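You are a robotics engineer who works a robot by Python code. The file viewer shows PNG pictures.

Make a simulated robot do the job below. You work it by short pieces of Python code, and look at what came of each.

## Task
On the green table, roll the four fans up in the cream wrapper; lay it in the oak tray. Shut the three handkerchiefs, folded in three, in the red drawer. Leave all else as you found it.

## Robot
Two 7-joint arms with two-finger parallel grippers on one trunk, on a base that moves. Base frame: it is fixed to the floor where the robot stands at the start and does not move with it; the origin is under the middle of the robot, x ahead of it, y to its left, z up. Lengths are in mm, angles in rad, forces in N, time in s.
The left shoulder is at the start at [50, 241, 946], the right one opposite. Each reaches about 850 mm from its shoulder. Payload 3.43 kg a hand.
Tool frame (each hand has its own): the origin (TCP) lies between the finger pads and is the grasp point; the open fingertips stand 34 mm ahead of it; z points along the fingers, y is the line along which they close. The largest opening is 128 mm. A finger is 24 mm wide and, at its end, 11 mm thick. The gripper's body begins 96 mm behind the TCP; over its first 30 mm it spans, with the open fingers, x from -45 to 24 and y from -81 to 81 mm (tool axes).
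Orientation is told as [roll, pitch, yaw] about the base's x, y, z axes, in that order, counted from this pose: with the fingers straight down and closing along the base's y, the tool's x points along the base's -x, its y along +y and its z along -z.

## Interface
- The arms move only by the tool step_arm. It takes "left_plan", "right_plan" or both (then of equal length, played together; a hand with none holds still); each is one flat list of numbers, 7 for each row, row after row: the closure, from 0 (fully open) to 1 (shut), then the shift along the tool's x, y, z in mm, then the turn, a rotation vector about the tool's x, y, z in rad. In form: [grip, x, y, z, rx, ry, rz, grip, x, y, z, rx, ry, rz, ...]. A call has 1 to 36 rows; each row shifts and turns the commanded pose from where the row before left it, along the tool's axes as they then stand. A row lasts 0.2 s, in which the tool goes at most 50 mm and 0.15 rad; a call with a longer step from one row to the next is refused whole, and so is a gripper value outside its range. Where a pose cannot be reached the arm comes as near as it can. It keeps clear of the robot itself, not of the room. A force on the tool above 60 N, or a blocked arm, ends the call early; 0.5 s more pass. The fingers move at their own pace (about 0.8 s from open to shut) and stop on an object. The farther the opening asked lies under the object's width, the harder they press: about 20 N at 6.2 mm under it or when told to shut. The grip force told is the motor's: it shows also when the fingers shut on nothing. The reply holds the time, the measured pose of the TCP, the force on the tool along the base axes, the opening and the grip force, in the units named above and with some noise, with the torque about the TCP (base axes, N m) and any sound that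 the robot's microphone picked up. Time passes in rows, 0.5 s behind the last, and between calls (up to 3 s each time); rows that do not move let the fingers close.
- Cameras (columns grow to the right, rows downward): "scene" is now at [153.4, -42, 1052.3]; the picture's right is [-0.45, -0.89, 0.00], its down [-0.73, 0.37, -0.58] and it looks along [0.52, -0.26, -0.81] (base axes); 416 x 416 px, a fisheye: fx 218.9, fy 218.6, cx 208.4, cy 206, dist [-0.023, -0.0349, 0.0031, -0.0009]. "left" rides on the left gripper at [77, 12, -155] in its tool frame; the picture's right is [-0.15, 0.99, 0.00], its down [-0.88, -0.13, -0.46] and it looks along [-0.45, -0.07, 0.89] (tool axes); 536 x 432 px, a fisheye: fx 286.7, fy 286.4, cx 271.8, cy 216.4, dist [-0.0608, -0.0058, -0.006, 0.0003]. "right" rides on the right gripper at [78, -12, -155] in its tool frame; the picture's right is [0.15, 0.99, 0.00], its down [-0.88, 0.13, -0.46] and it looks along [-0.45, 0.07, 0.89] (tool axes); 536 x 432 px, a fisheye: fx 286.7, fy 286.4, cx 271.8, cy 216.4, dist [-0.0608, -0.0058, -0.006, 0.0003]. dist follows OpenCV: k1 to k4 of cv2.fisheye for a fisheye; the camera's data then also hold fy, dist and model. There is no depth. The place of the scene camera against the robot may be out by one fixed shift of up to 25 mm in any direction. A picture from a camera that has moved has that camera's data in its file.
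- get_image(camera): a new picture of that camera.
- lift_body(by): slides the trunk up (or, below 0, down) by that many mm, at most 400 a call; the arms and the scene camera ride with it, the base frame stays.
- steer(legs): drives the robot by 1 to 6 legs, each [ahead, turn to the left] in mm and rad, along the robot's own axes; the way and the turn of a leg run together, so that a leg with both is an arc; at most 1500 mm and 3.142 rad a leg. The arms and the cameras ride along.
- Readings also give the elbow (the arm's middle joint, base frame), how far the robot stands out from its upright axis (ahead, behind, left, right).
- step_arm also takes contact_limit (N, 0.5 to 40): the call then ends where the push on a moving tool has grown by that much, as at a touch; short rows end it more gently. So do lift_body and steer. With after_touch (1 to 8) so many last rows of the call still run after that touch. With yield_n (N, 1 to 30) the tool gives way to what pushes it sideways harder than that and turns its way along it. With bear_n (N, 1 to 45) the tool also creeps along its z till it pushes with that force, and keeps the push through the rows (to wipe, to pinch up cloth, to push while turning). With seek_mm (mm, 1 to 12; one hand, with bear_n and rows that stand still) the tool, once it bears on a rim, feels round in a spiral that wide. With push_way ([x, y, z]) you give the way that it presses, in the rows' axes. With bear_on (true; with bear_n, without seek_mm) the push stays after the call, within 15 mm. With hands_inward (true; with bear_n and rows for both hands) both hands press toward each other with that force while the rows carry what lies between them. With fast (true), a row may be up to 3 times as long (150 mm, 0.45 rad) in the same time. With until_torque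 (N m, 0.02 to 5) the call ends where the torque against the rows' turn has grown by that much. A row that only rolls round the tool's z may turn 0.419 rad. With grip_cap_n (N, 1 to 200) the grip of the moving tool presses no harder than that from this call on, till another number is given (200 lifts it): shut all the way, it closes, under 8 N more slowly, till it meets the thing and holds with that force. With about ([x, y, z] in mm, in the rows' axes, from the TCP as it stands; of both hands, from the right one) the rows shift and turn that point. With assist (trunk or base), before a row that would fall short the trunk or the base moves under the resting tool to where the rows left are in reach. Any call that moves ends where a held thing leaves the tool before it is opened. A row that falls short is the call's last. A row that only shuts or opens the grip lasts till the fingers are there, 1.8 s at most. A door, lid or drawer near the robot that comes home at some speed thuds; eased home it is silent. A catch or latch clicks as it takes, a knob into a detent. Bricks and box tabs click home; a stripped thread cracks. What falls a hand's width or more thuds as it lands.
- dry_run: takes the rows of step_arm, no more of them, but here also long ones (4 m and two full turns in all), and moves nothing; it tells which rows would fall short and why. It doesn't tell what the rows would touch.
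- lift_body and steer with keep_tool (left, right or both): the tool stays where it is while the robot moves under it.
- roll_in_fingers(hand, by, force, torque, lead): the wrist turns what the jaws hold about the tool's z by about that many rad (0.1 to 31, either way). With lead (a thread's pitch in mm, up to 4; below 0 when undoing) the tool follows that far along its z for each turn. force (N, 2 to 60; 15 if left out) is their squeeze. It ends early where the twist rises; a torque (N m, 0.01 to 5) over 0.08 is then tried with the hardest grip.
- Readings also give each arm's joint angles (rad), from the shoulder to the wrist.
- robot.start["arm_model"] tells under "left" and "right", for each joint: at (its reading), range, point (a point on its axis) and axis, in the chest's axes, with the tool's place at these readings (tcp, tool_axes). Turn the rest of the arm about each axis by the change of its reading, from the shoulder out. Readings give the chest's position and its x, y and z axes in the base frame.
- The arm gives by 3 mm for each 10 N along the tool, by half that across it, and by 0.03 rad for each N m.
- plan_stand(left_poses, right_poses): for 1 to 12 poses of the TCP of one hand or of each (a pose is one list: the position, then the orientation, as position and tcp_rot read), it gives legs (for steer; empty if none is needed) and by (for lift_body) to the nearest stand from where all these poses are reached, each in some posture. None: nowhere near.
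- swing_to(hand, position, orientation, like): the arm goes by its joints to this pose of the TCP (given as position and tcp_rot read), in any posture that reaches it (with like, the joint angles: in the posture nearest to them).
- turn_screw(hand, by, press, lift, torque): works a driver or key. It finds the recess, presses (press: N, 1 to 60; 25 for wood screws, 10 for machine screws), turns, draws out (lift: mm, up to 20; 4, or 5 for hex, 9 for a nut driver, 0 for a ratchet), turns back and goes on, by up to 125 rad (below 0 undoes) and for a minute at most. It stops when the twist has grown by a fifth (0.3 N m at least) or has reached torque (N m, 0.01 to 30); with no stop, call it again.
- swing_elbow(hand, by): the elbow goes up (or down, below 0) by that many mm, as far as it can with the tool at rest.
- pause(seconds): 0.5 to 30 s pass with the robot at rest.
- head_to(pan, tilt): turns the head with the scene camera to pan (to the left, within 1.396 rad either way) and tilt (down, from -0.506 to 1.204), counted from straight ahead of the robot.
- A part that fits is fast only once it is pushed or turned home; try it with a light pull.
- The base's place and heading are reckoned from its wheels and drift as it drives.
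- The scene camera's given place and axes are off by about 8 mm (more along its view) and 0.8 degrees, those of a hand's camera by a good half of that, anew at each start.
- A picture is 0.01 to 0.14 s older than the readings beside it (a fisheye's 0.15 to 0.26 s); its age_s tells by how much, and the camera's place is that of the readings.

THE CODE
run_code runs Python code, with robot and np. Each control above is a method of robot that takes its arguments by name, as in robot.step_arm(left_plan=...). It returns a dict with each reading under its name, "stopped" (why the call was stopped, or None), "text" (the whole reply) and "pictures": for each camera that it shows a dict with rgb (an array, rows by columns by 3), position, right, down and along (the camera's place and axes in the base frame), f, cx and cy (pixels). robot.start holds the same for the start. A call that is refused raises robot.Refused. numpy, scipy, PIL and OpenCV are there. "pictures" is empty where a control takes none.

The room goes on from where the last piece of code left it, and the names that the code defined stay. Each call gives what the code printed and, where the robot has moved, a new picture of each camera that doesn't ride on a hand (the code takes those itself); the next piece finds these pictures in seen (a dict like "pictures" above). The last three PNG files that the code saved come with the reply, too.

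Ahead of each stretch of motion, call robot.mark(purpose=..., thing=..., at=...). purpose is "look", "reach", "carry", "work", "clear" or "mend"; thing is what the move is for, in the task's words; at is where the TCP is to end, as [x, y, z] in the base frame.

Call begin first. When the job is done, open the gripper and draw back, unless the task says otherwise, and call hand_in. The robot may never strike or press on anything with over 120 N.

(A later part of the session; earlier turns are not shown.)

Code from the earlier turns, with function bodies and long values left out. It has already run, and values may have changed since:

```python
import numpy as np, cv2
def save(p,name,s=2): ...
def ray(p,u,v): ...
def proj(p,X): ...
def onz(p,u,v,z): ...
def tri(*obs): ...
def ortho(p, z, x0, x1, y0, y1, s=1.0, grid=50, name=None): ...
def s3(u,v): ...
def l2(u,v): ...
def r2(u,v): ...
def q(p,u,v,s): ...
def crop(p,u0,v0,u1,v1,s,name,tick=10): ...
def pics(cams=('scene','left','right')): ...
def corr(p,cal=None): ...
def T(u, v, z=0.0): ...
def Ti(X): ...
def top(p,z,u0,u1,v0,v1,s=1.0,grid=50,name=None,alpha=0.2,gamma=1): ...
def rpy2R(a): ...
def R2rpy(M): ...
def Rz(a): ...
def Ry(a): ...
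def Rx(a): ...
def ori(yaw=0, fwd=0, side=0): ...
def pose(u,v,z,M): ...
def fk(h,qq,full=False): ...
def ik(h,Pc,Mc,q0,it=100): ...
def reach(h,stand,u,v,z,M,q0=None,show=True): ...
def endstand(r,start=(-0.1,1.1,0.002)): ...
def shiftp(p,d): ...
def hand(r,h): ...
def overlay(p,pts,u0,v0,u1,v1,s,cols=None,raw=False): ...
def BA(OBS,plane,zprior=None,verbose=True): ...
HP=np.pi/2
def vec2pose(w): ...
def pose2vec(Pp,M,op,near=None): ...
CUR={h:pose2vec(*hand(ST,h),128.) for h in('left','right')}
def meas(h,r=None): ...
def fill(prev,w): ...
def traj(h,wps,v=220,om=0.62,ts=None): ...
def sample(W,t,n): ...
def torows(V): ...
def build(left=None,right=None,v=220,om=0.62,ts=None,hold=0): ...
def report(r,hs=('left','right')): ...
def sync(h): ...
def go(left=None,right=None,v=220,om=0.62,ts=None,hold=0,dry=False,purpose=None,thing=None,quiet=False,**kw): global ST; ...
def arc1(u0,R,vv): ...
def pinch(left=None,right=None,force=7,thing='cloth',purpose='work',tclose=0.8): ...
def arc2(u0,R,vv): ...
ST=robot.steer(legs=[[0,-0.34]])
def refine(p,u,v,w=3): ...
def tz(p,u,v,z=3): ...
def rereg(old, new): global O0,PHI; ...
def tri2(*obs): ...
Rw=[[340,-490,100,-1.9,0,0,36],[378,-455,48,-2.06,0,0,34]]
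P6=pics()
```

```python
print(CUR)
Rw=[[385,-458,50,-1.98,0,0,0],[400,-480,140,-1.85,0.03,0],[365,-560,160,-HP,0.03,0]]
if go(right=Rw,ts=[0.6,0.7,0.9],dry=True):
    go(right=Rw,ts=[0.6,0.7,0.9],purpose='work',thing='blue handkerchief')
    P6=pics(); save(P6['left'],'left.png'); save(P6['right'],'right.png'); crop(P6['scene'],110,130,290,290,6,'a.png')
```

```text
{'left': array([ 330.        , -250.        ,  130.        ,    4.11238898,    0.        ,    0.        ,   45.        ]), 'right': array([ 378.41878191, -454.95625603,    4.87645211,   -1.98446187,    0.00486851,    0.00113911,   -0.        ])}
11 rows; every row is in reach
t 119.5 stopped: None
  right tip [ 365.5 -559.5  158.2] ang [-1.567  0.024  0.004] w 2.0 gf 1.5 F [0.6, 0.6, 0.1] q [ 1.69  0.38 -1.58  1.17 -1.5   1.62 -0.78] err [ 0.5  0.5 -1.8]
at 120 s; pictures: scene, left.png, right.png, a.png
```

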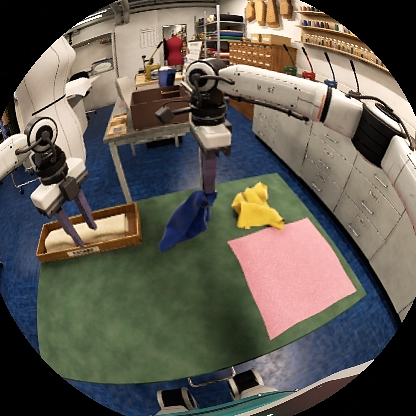

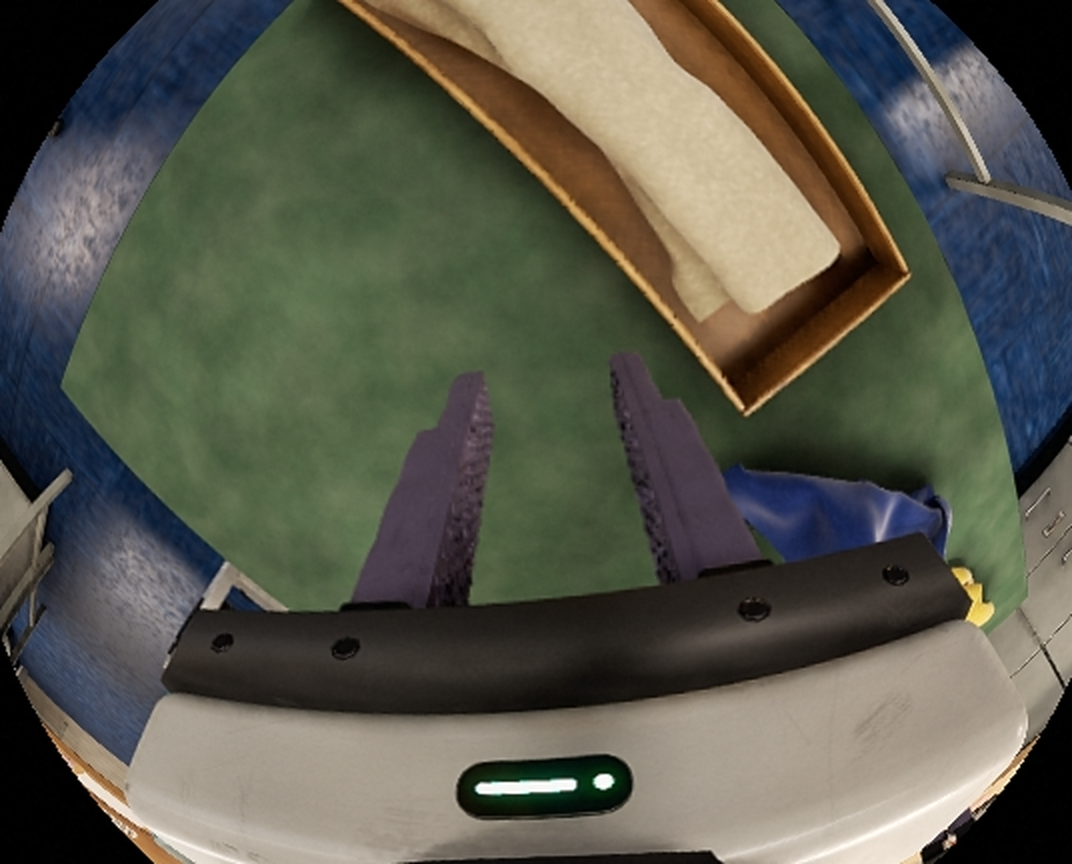

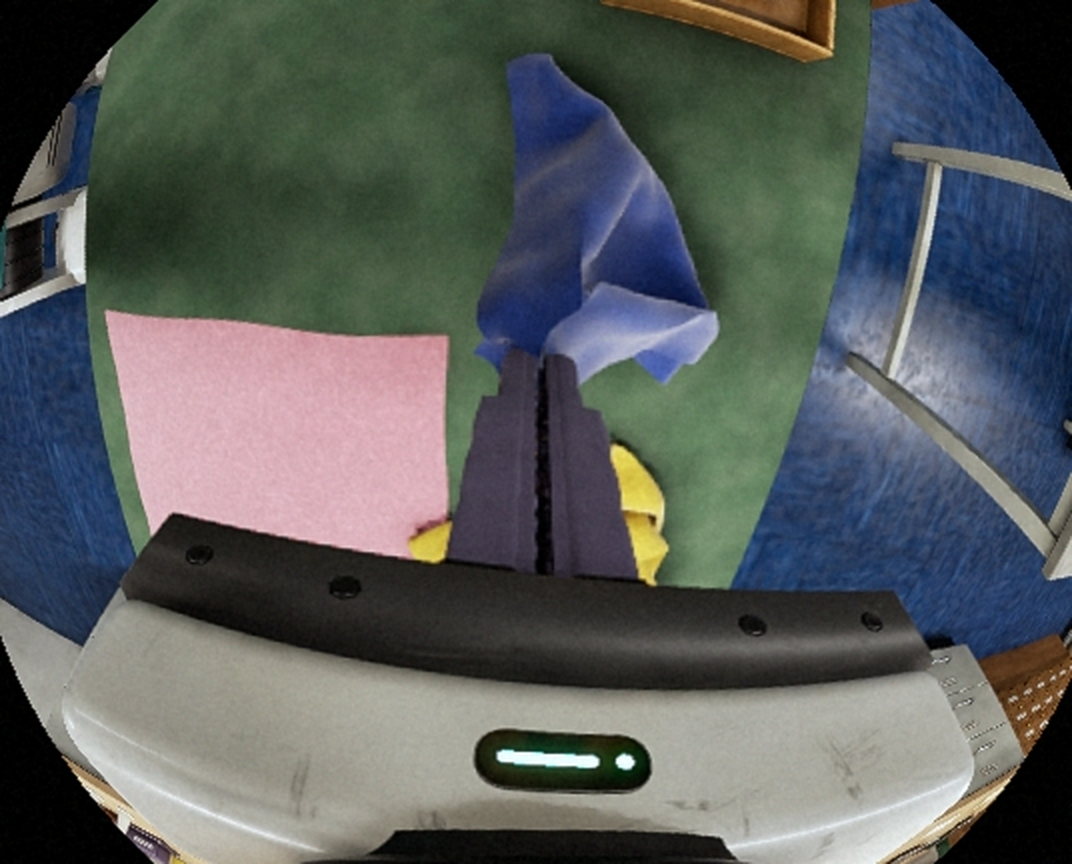

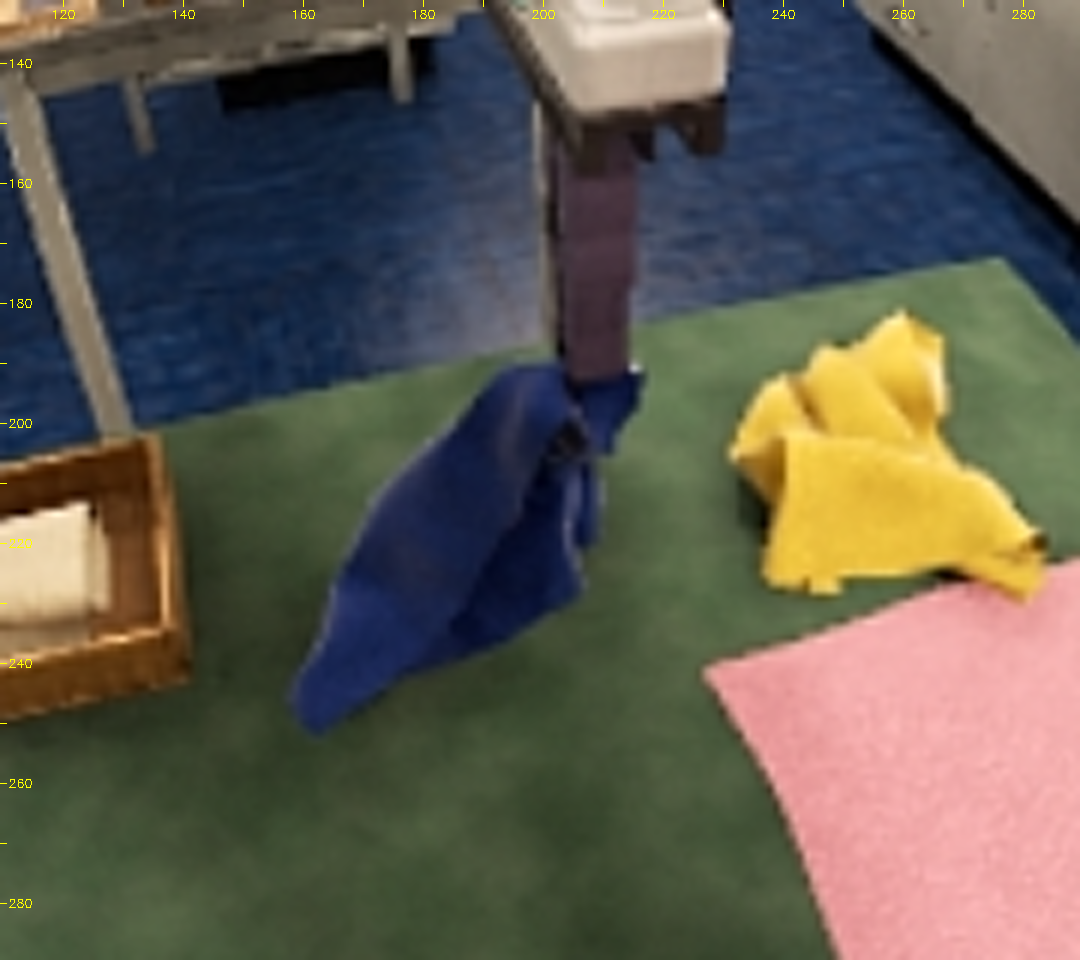

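```python
def gam(p,g):
    o=dict(p); o['rgb']=(255*(p['rgb']/255.)**g).astype(np.uint8); return o
def avgpic(c,n=6):
    ps=[robot.get_image(camera=c)['pictures'][c] for _ in range(n)]
    p=dict(ps[-1]); p['cam']=c; p['rgb']=np.mean([x['rgb'].astype(float) for x in ps],0).round().astype(np.uint8); return p
A={c:avgpic(c) for c in ('scene','left','right')}
crop(gam(A['right'],.6),220,10,380,200,6,'a.png'); crop(gam(A['scene'],.55),150,180,225,260,12,'b.png')
top(A['right'],5,320,500,-600,-380,5,20,'c.png',gamma=.6);
```

```text
at 120 s; pictures: a.png, b.png, c.png
```

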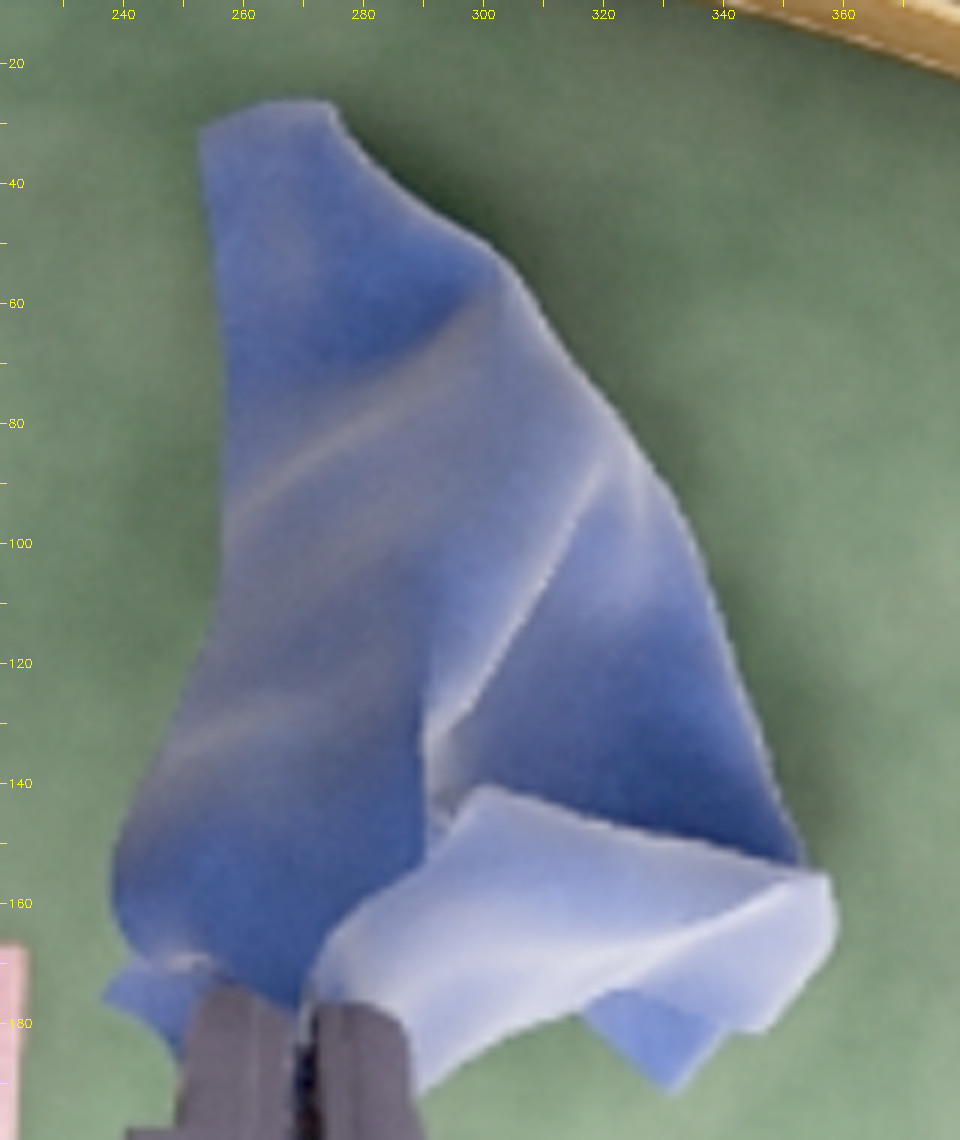

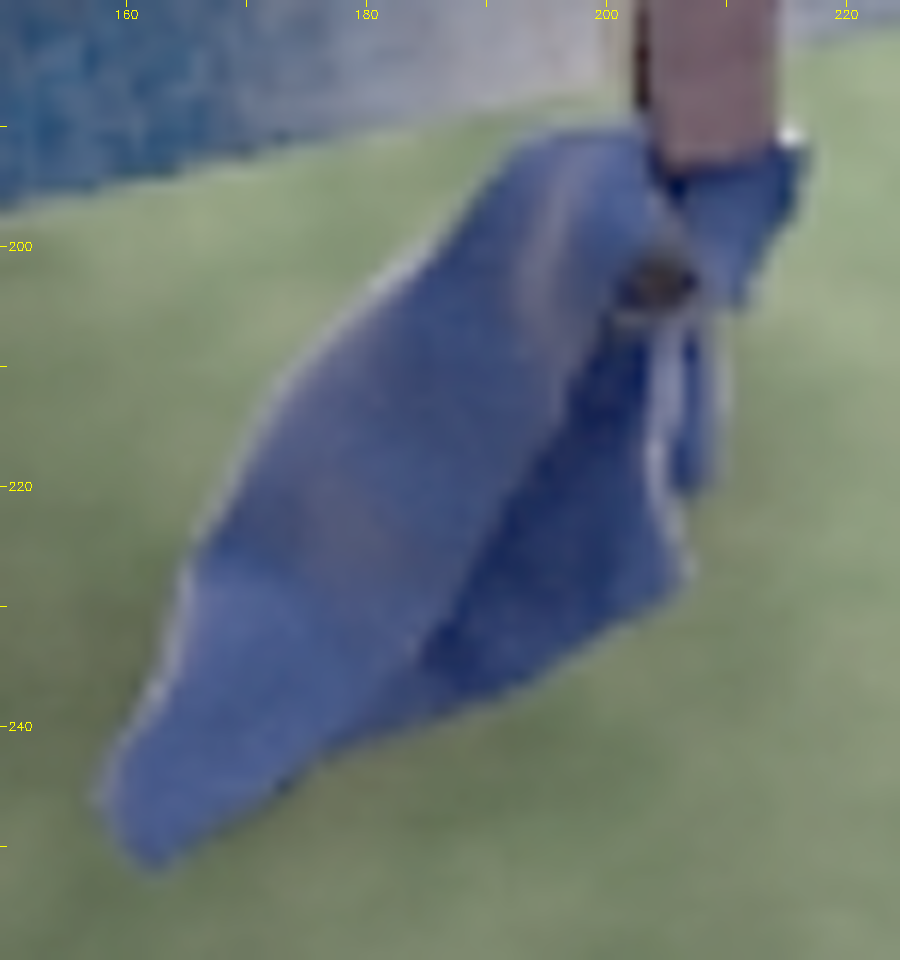

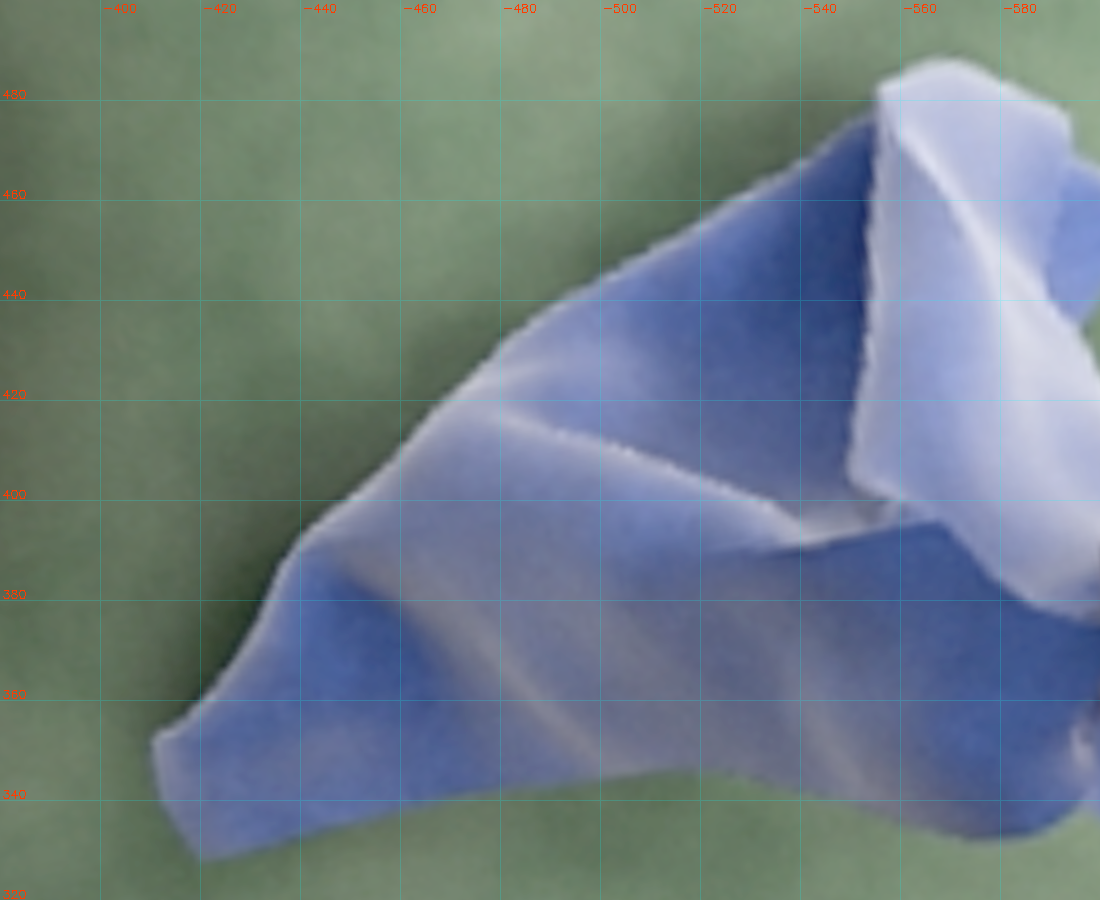

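```python
print('C1',tri2((A['right'],252.5,31),(A['scene'],162.5,252)),'fold',tri2((A['right'],274,26.5),(A['scene'],157.5,246)))
sync('right')
Rw=[[335,-615,125,-HP,0,0,0],[305,-648,80,-HP-0.05,0,0,0]]
Lw=[[338,-350,95,3*HP-0.25,0,0,36],[346,-428,50,3*HP-0.05,0,0,34]]
if go(left=Lw,right=Rw,ts=[0.8,0.8],dry=True):
    go(left=Lw,right=Rw,ts=[0.8,0.8],purpose='reach',thing='blue handkerchief')
    A={c:avgpic(c,3) for c in ('scene','left','right')}
    save(gam(A['left'],.7),'left.png'); save(gam(A['right'],.7),'right.png'); top(A['left'],6,280,460,-560,-360,5,20,'c.png',gamma=.6)
```

```text
C1 (array([ 327.9, -421.3,   10.1]), [0.4, 0.4]) fold (array([ 351.6, -411.2,    9.5]), [0.1, 0.1])
8 rows; every row is in reach
t 122.0 stopped: None
  left tip [ 345.2 -428.    50.3] ang [ 4.664 -0.003  0.   ] w 35.0 gf 0.0 F [-3.1, 0.3, 2.7] q [ 1.57 -0.02 -1.78  0.9  -1.43  1.41  2.43] err [-0.8 -0.   0.3]
  right tip [ 305.2 -648.6   80.4] ang [-1.619  0.004 -0.005] w 2.0 gf 1.4 F [0.4, 1.5, 0.3] q [ 1.57  0.73 -1.63  1.55 -1.58  1.51 -0.69] err [ 0.2 -0.6  0.4]
at 122 s; pictures: scene, left.png, right.png, c.png
```

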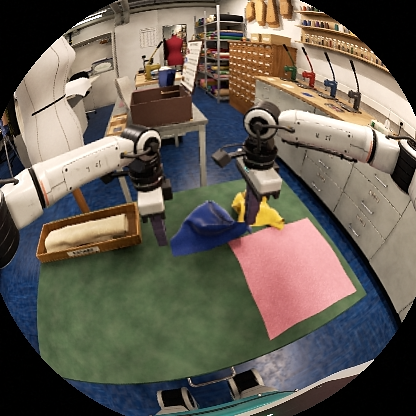

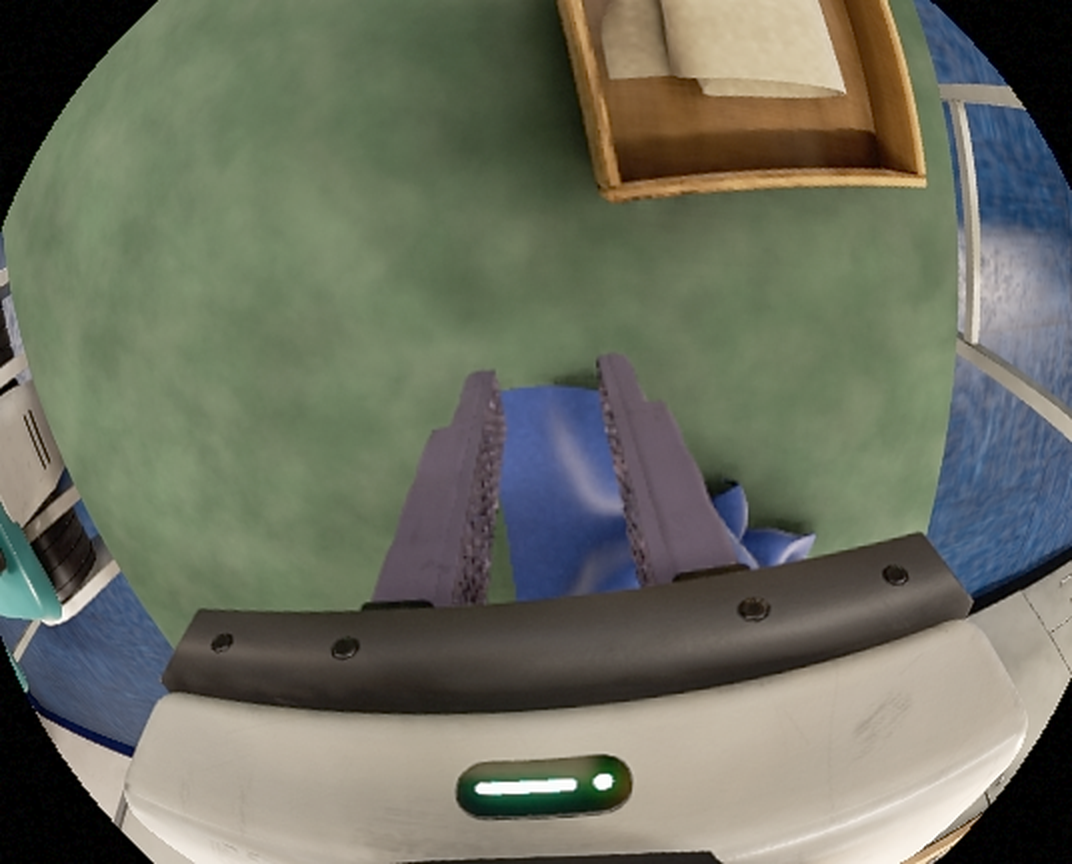

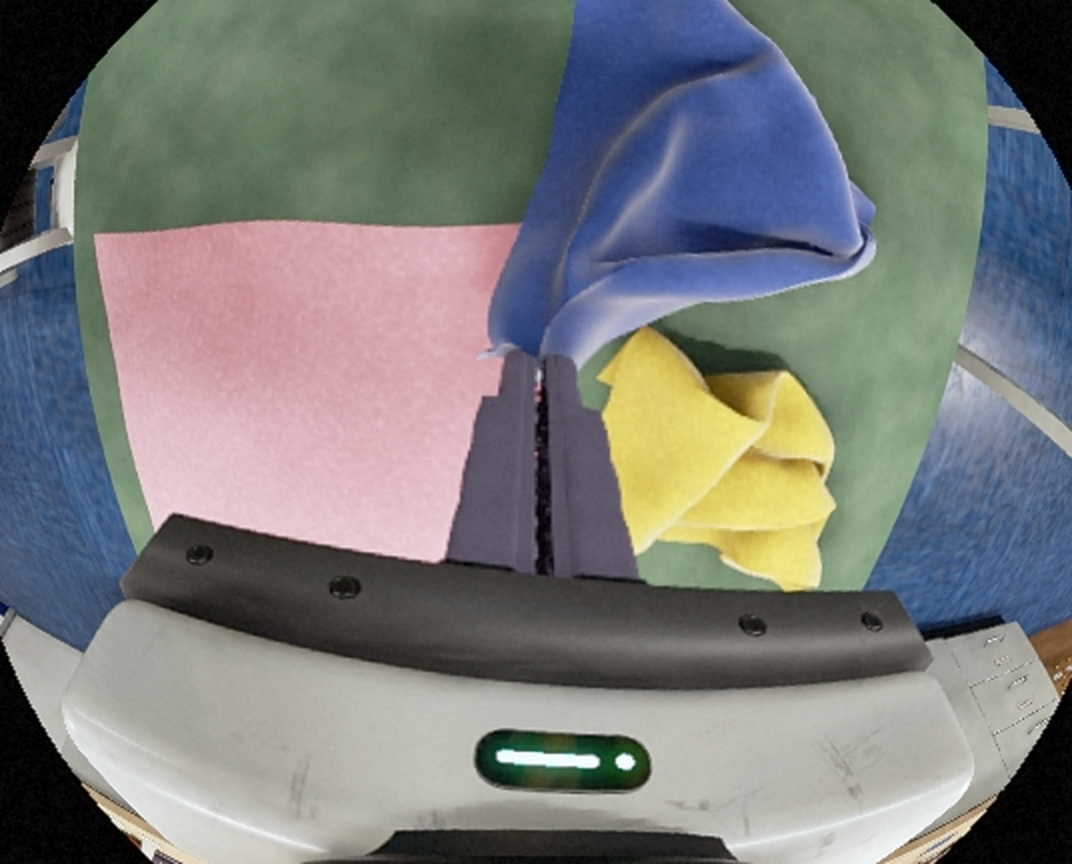

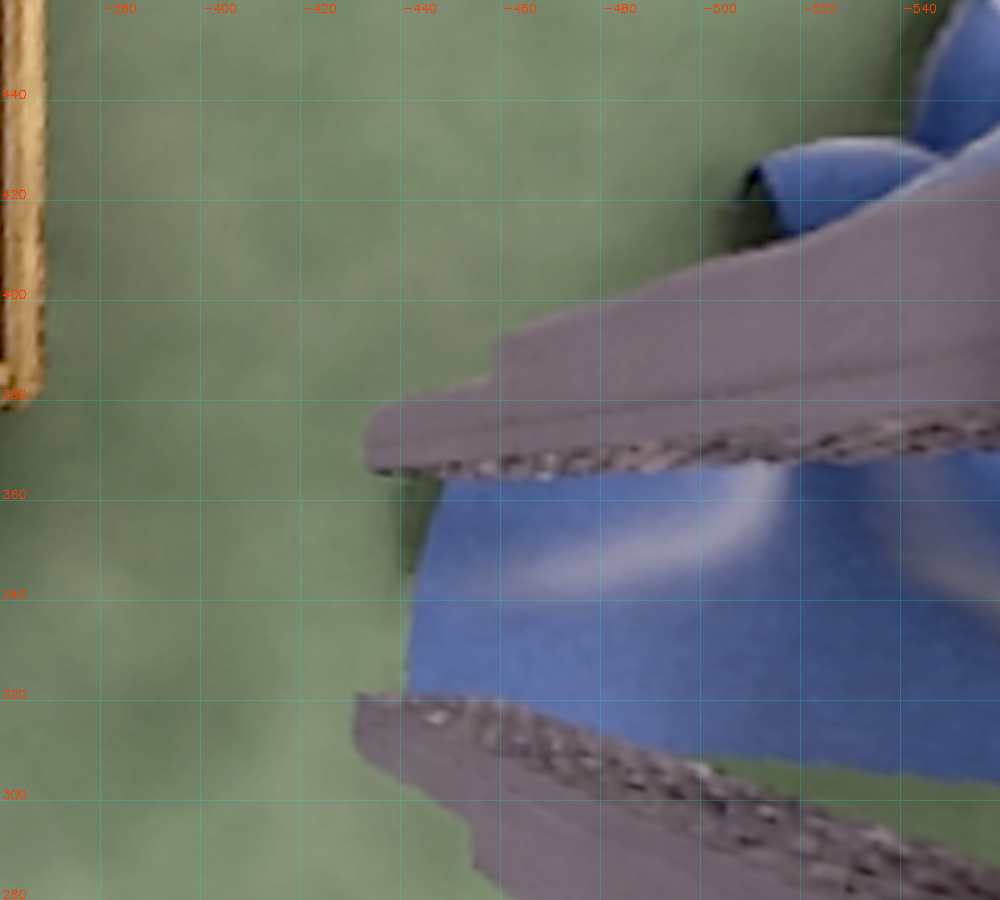

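```python
def pinch(left=None,right=None,force=6,thing='cloth',purpose='work',pre=3,**kw):
    global ST
    hs=[h for h,x in(('left',left),('right',right)) if x]
    robot.mark(purpose=purpose,thing=thing,at=[float(x) for x in vec2pose(CUR[hs[-1]])[0]])
    pl={}
    for h in hs:
        g0=1-CUR[h][6]/128; rows=[]
        for g in [g0]*pre+[(g0+1)/2,1,1]: rows+=[float(g),0,0,0,0,0,0]
        pl[h+'_plan']=rows
    ST=robot.step_arm(**pl,bear_n=force,**kw)
    report(ST,hs)
    for h in hs: CUR[h][6]=0; sync(h)
    return ST
go(left=[[336,-462,22,3*HP-0.06,0,0,34],[335,-465,4.5]],ts=[0.5,0.4],purpose='reach',thing='blue handkerchief')
pinch(left=1,force=6,thing='blue handkerchief')
P6=pics(); crop(gam(P6['left'],.7),150,60,420,300,4,'a.png'); crop(gam(P6['scene'],.7),130,150,290,290,6,'b.png')
```

```text
t 124.2 stopped: None
  left tip [ 334.3 -465.6    4.9] ang [ 4.656 -0.003  0.   ] w 34.0 gf 0.1 F [-1.5, 0.8, 3.8] q [ 1.48 -0.14 -1.81  0.78 -1.46  1.35  2.43] err [-0.7 -0.6  0.4]
t 131.2 stopped: None
  left tip [ 334.4 -465.5    4.2] ang [ 4.656 -0.    -0.002] w 0.0 gf 10.4 F [-0.7, -0.7, 6.0] q [ 1.48 -0.14 -1.82  0.78 -1.47  1.34  2.43] err [-0.6 -0.5 -0.3]
at 131 s; pictures: scene, a.png, b.png
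```

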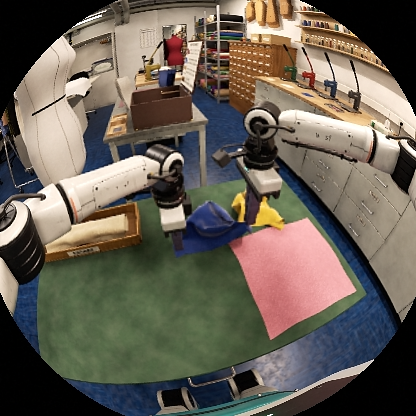

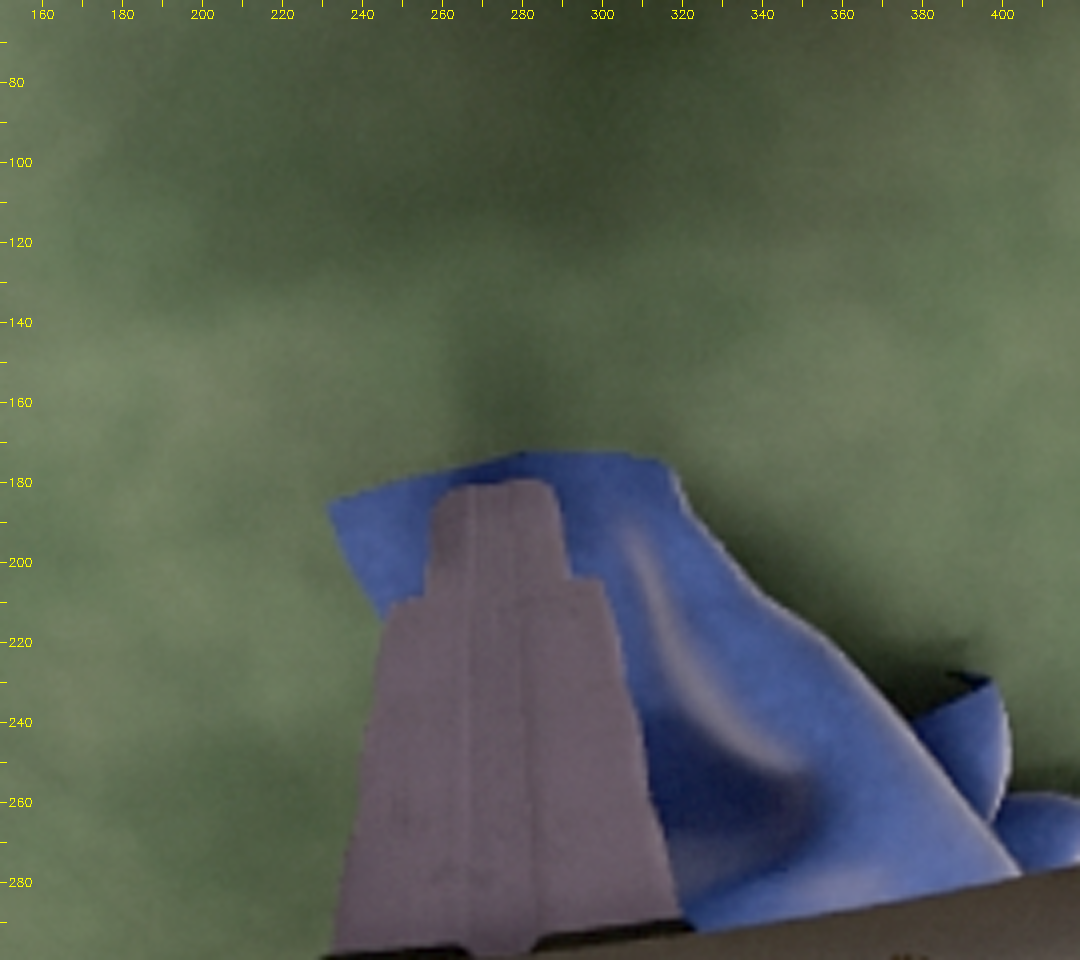

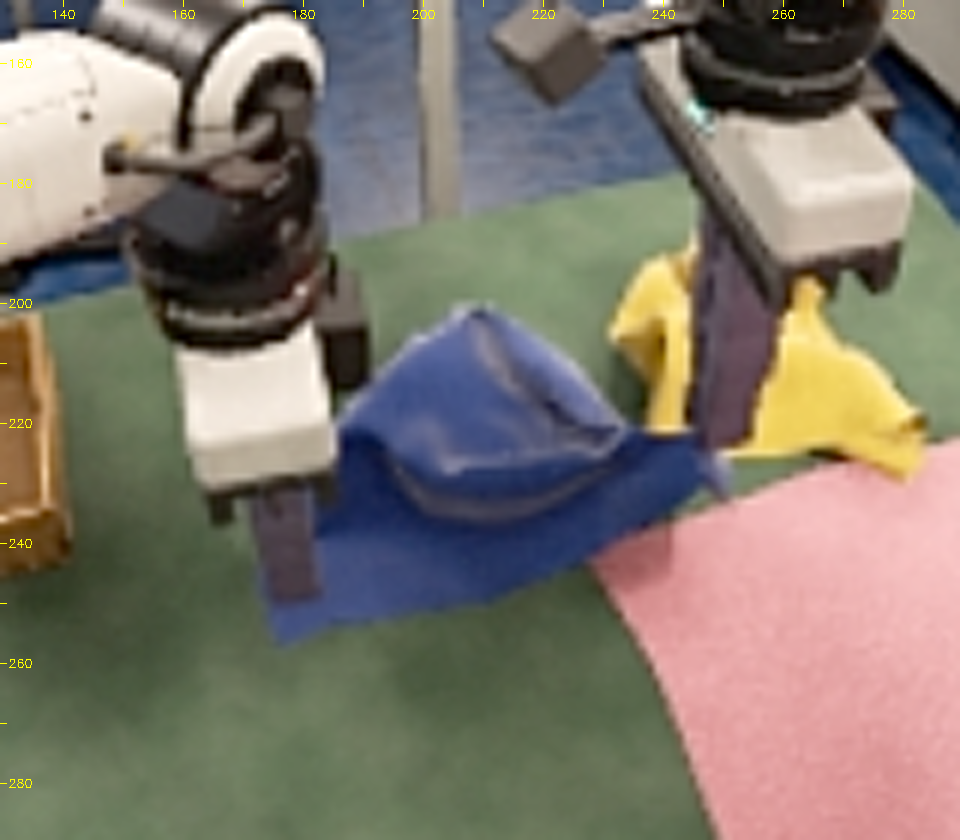

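```python
go(left=[[334,-467,14,None,0,0,0],[332,-470,17,None,0,0,50]],ts=[0.3,0.5],purpose='mend',thing='blue handkerchief')
A={c:avgpic(c,3) for c in ('left',)}
top(A['left'],5,270,420,-560,-420,6,20,'c.png',gamma=.6);
```

```text
t 132.3 stopped: None
  left tip [ 331.9 -469.6   16.2] ang [ 4.654 -0.     0.   ] w 49.6 gf 0.0 F [-0.5, 0.1, 1.0] q [ 1.51 -0.14 -1.81  0.8  -1.46  1.36  2.45] err [-0.1  0.4 -0.8]
at 132 s; pictures: scene, c.png
```

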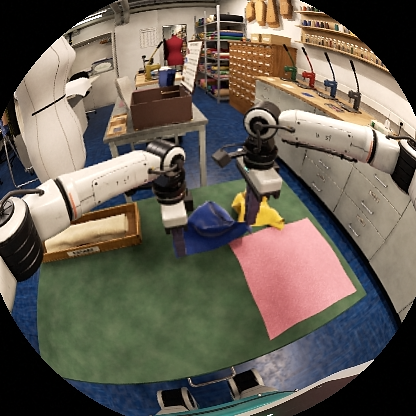

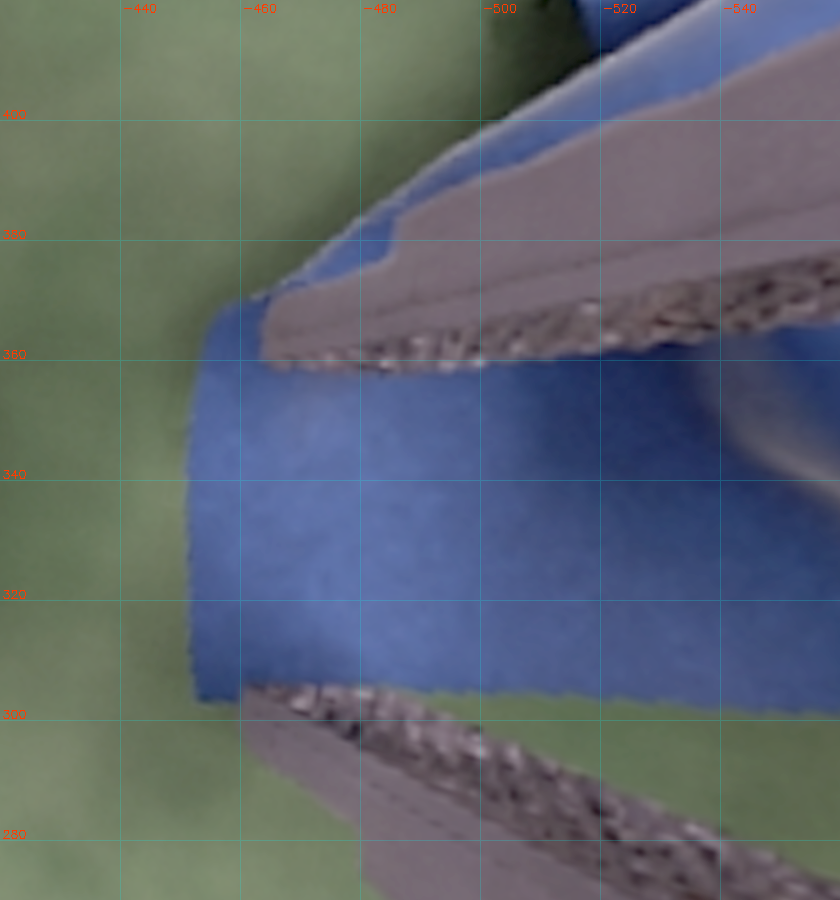

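```python
go(left=[[334,-474,4,3*HP-0.02,0.015,0,49]],ts=[0.4],purpose='mend',thing='blue handkerchief',quiet=True)
pinch(left=1,force=7,thing='blue handkerchief',purpose='mend')
P6=pics(('left',)); crop(gam(P6['left'],.7),150,60,420,300,4,'a.png')
```

```text
t 140.8 stopped: None
  left tip [ 334.3 -474.5    4.2] ang [ 4.683  0.017 -0.001] w 4.4 gf 3.5 F [-1.9, 0.8, 8.6] q [ 1.48 -0.16 -1.82  0.78 -1.48  1.34  2.48] err [ 0.3 -0.5  0.2]
at 141 s; pictures: scene, a.png
```

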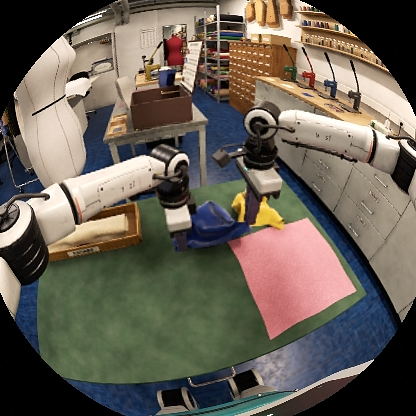

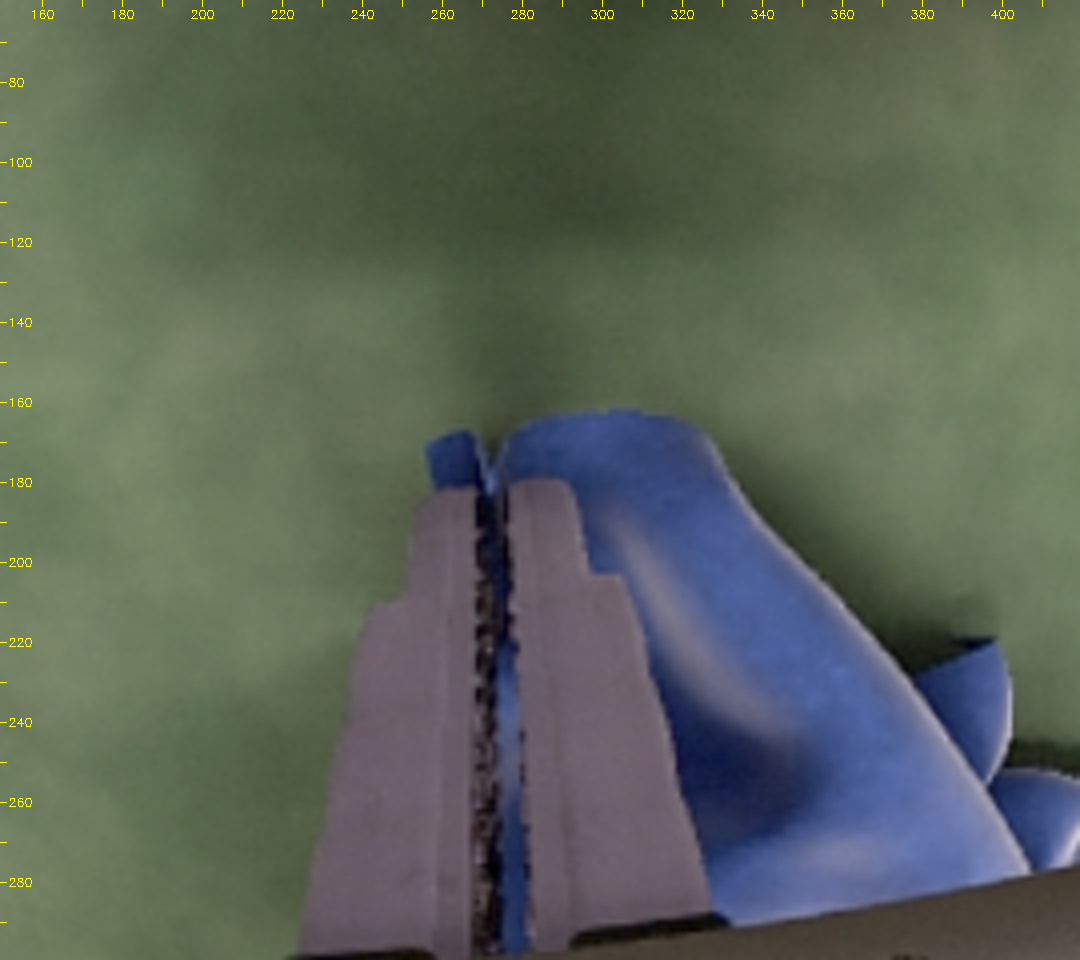

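```python
Lw=[[334,-462,60,3*HP,0,0,0],[325,-390,190,3*HP,0.02,0],[315,-340,300,3*HP,0.05,0]]
Rw=[[312,-655,110,-HP,0,0,0],[318,-612,200,-HP,0.02,0],[315,-572,300,-HP,0.05,0]]
ts=[0.6,0.9,0.9]
if go(left=Lw,right=Rw,ts=ts,dry=True):
    go(left=Lw,right=Rw,ts=ts,purpose='work',thing='blue handkerchief')
    P6=pics(); save(gam(P6['left'],.8),'left.png'); save(gam(P6['right'],.8),'right.png'); crop(gam(P6['scene'],.7),70,90,290,300,5,'b.png')
```

```text
12 rows; every row is in reach
t 143.1 stopped: stopped in row 9 (right hand): the held thing left the tool; the commanded pose is now the measured one
  left tip [ 321.6 -372.6  224. ] ang [ 4.72   0.028 -0.002] w 2.0 gf 19.6 F [-2.2, -1.0, 0.7] q [ 1.87  0.21 -1.65  1.2  -1.31  1.65  2.55] err [  6.6 -32.6 -76. ]
  right tip [ 317.8 -598.7  232.5] ang [-1.573  0.028 -0.009] w 1.0 gf 0.1 F [-0.6, -0.6, 0.2] q [ 1.8   0.55 -1.5   1.4  -1.43  1.78 -0.69] err [  2.8 -26.7 -67.5]
  > stopped in row 9 (right hand): the held thing left the tool; the commanded pose is now the measured one
at 144 s; pictures: scene, left.png, right.png, b.png
```

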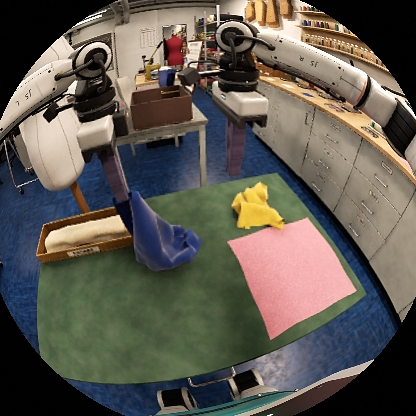

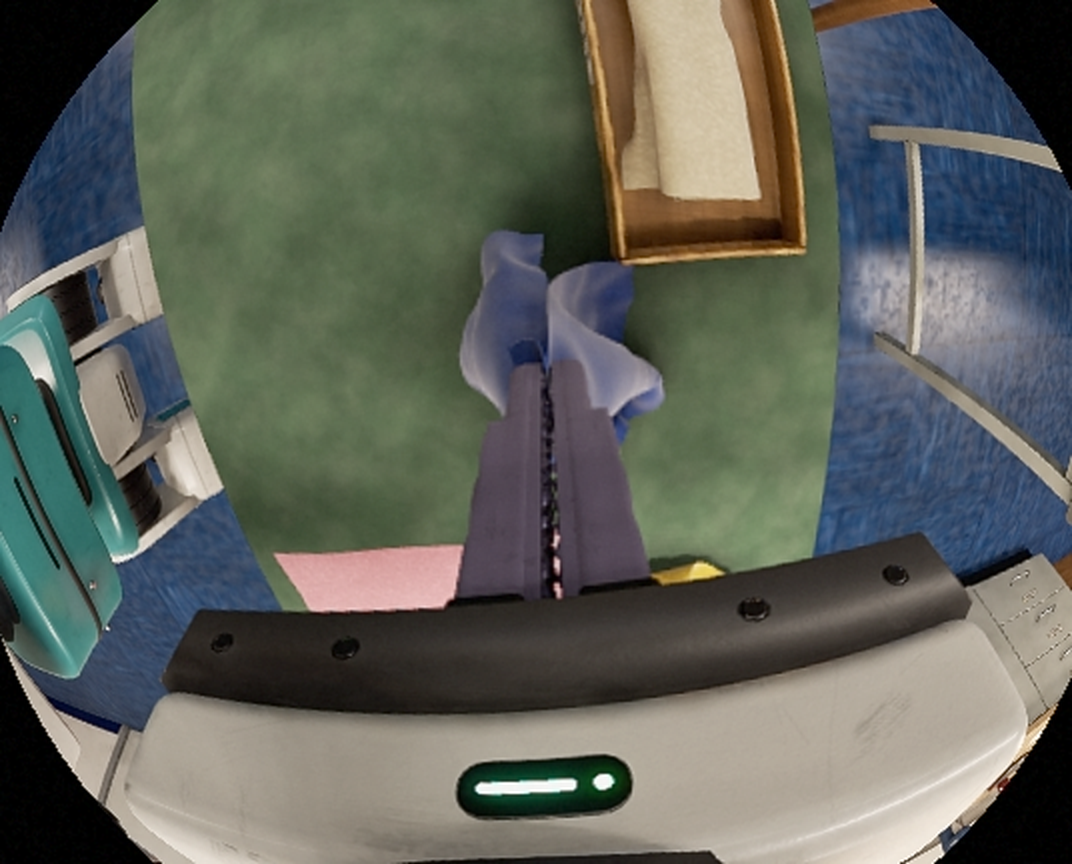

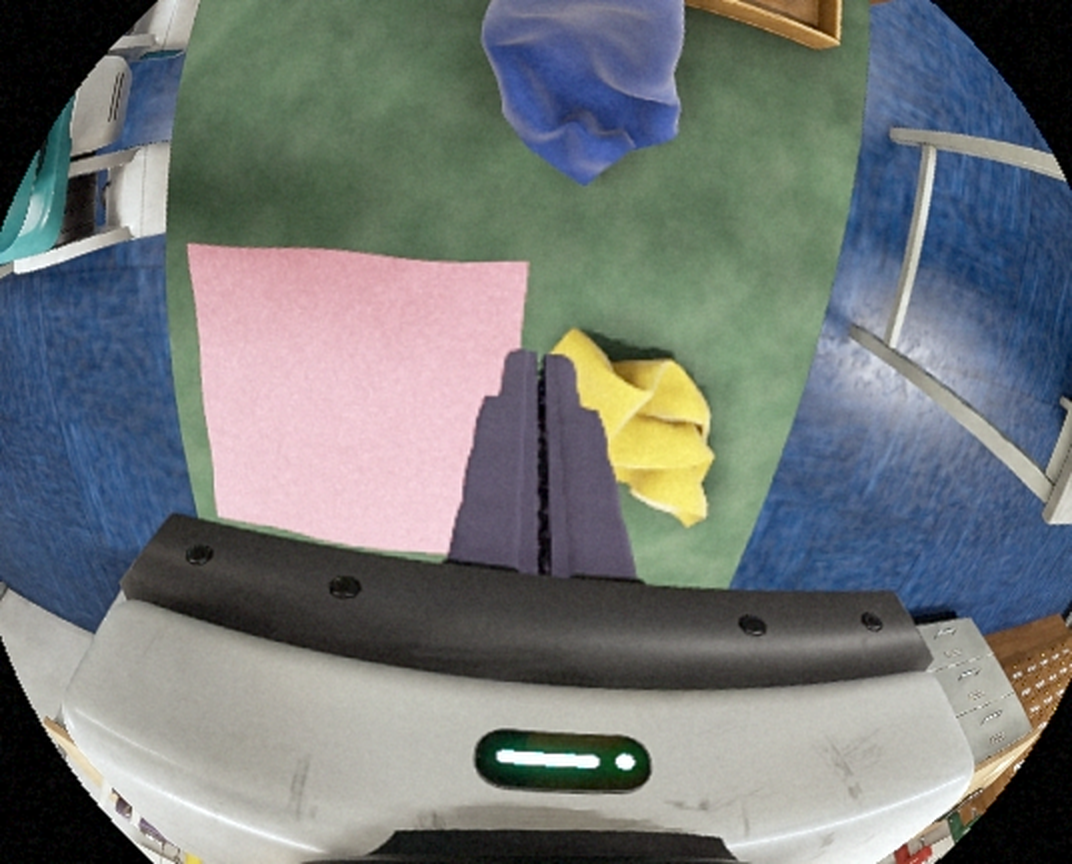

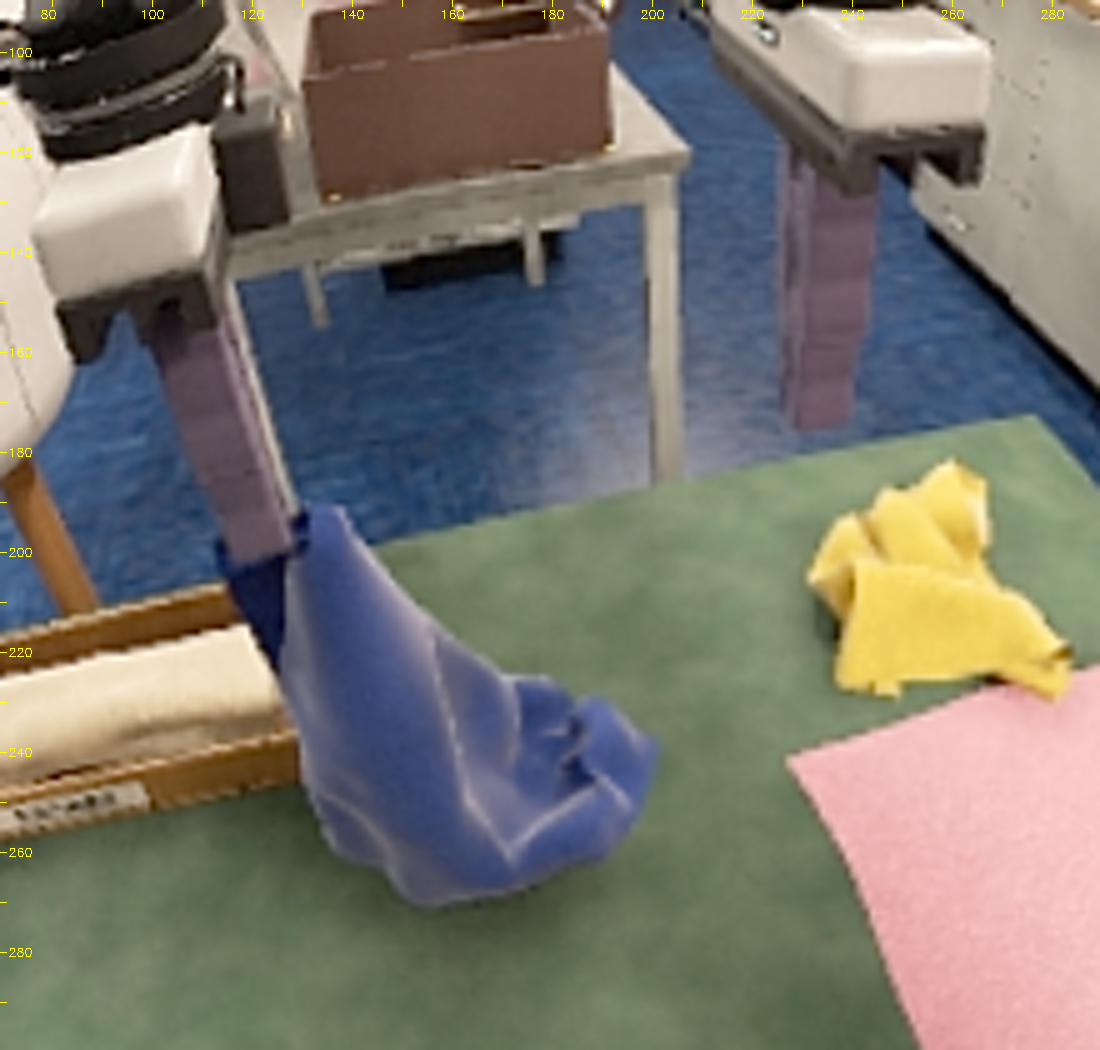

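```python
A={c:avgpic(c,5) for c in ('scene','left','right')}
crop(gam(A['left'],.6),215,100,350,235,8,'a.png'); crop(gam(A['scene'],.55),105,180,210,280,10,'b.png'); crop(gam(A['right'],.6),225,0,355,105,8,'c.png')
print(Ti(corr(A['left'])['position']),Ti(corr(A['right'])['position']),Ti(corr(A['scene'])['position']))
```

```text
[ 325.32592085 -292.2853872   411.46365457] [ 301.88349327 -519.03167348  422.80869092] [ -16.89276039 -451.08100059  485.24666542]
at 145 s; pictures: a.png, b.png, c.png
```

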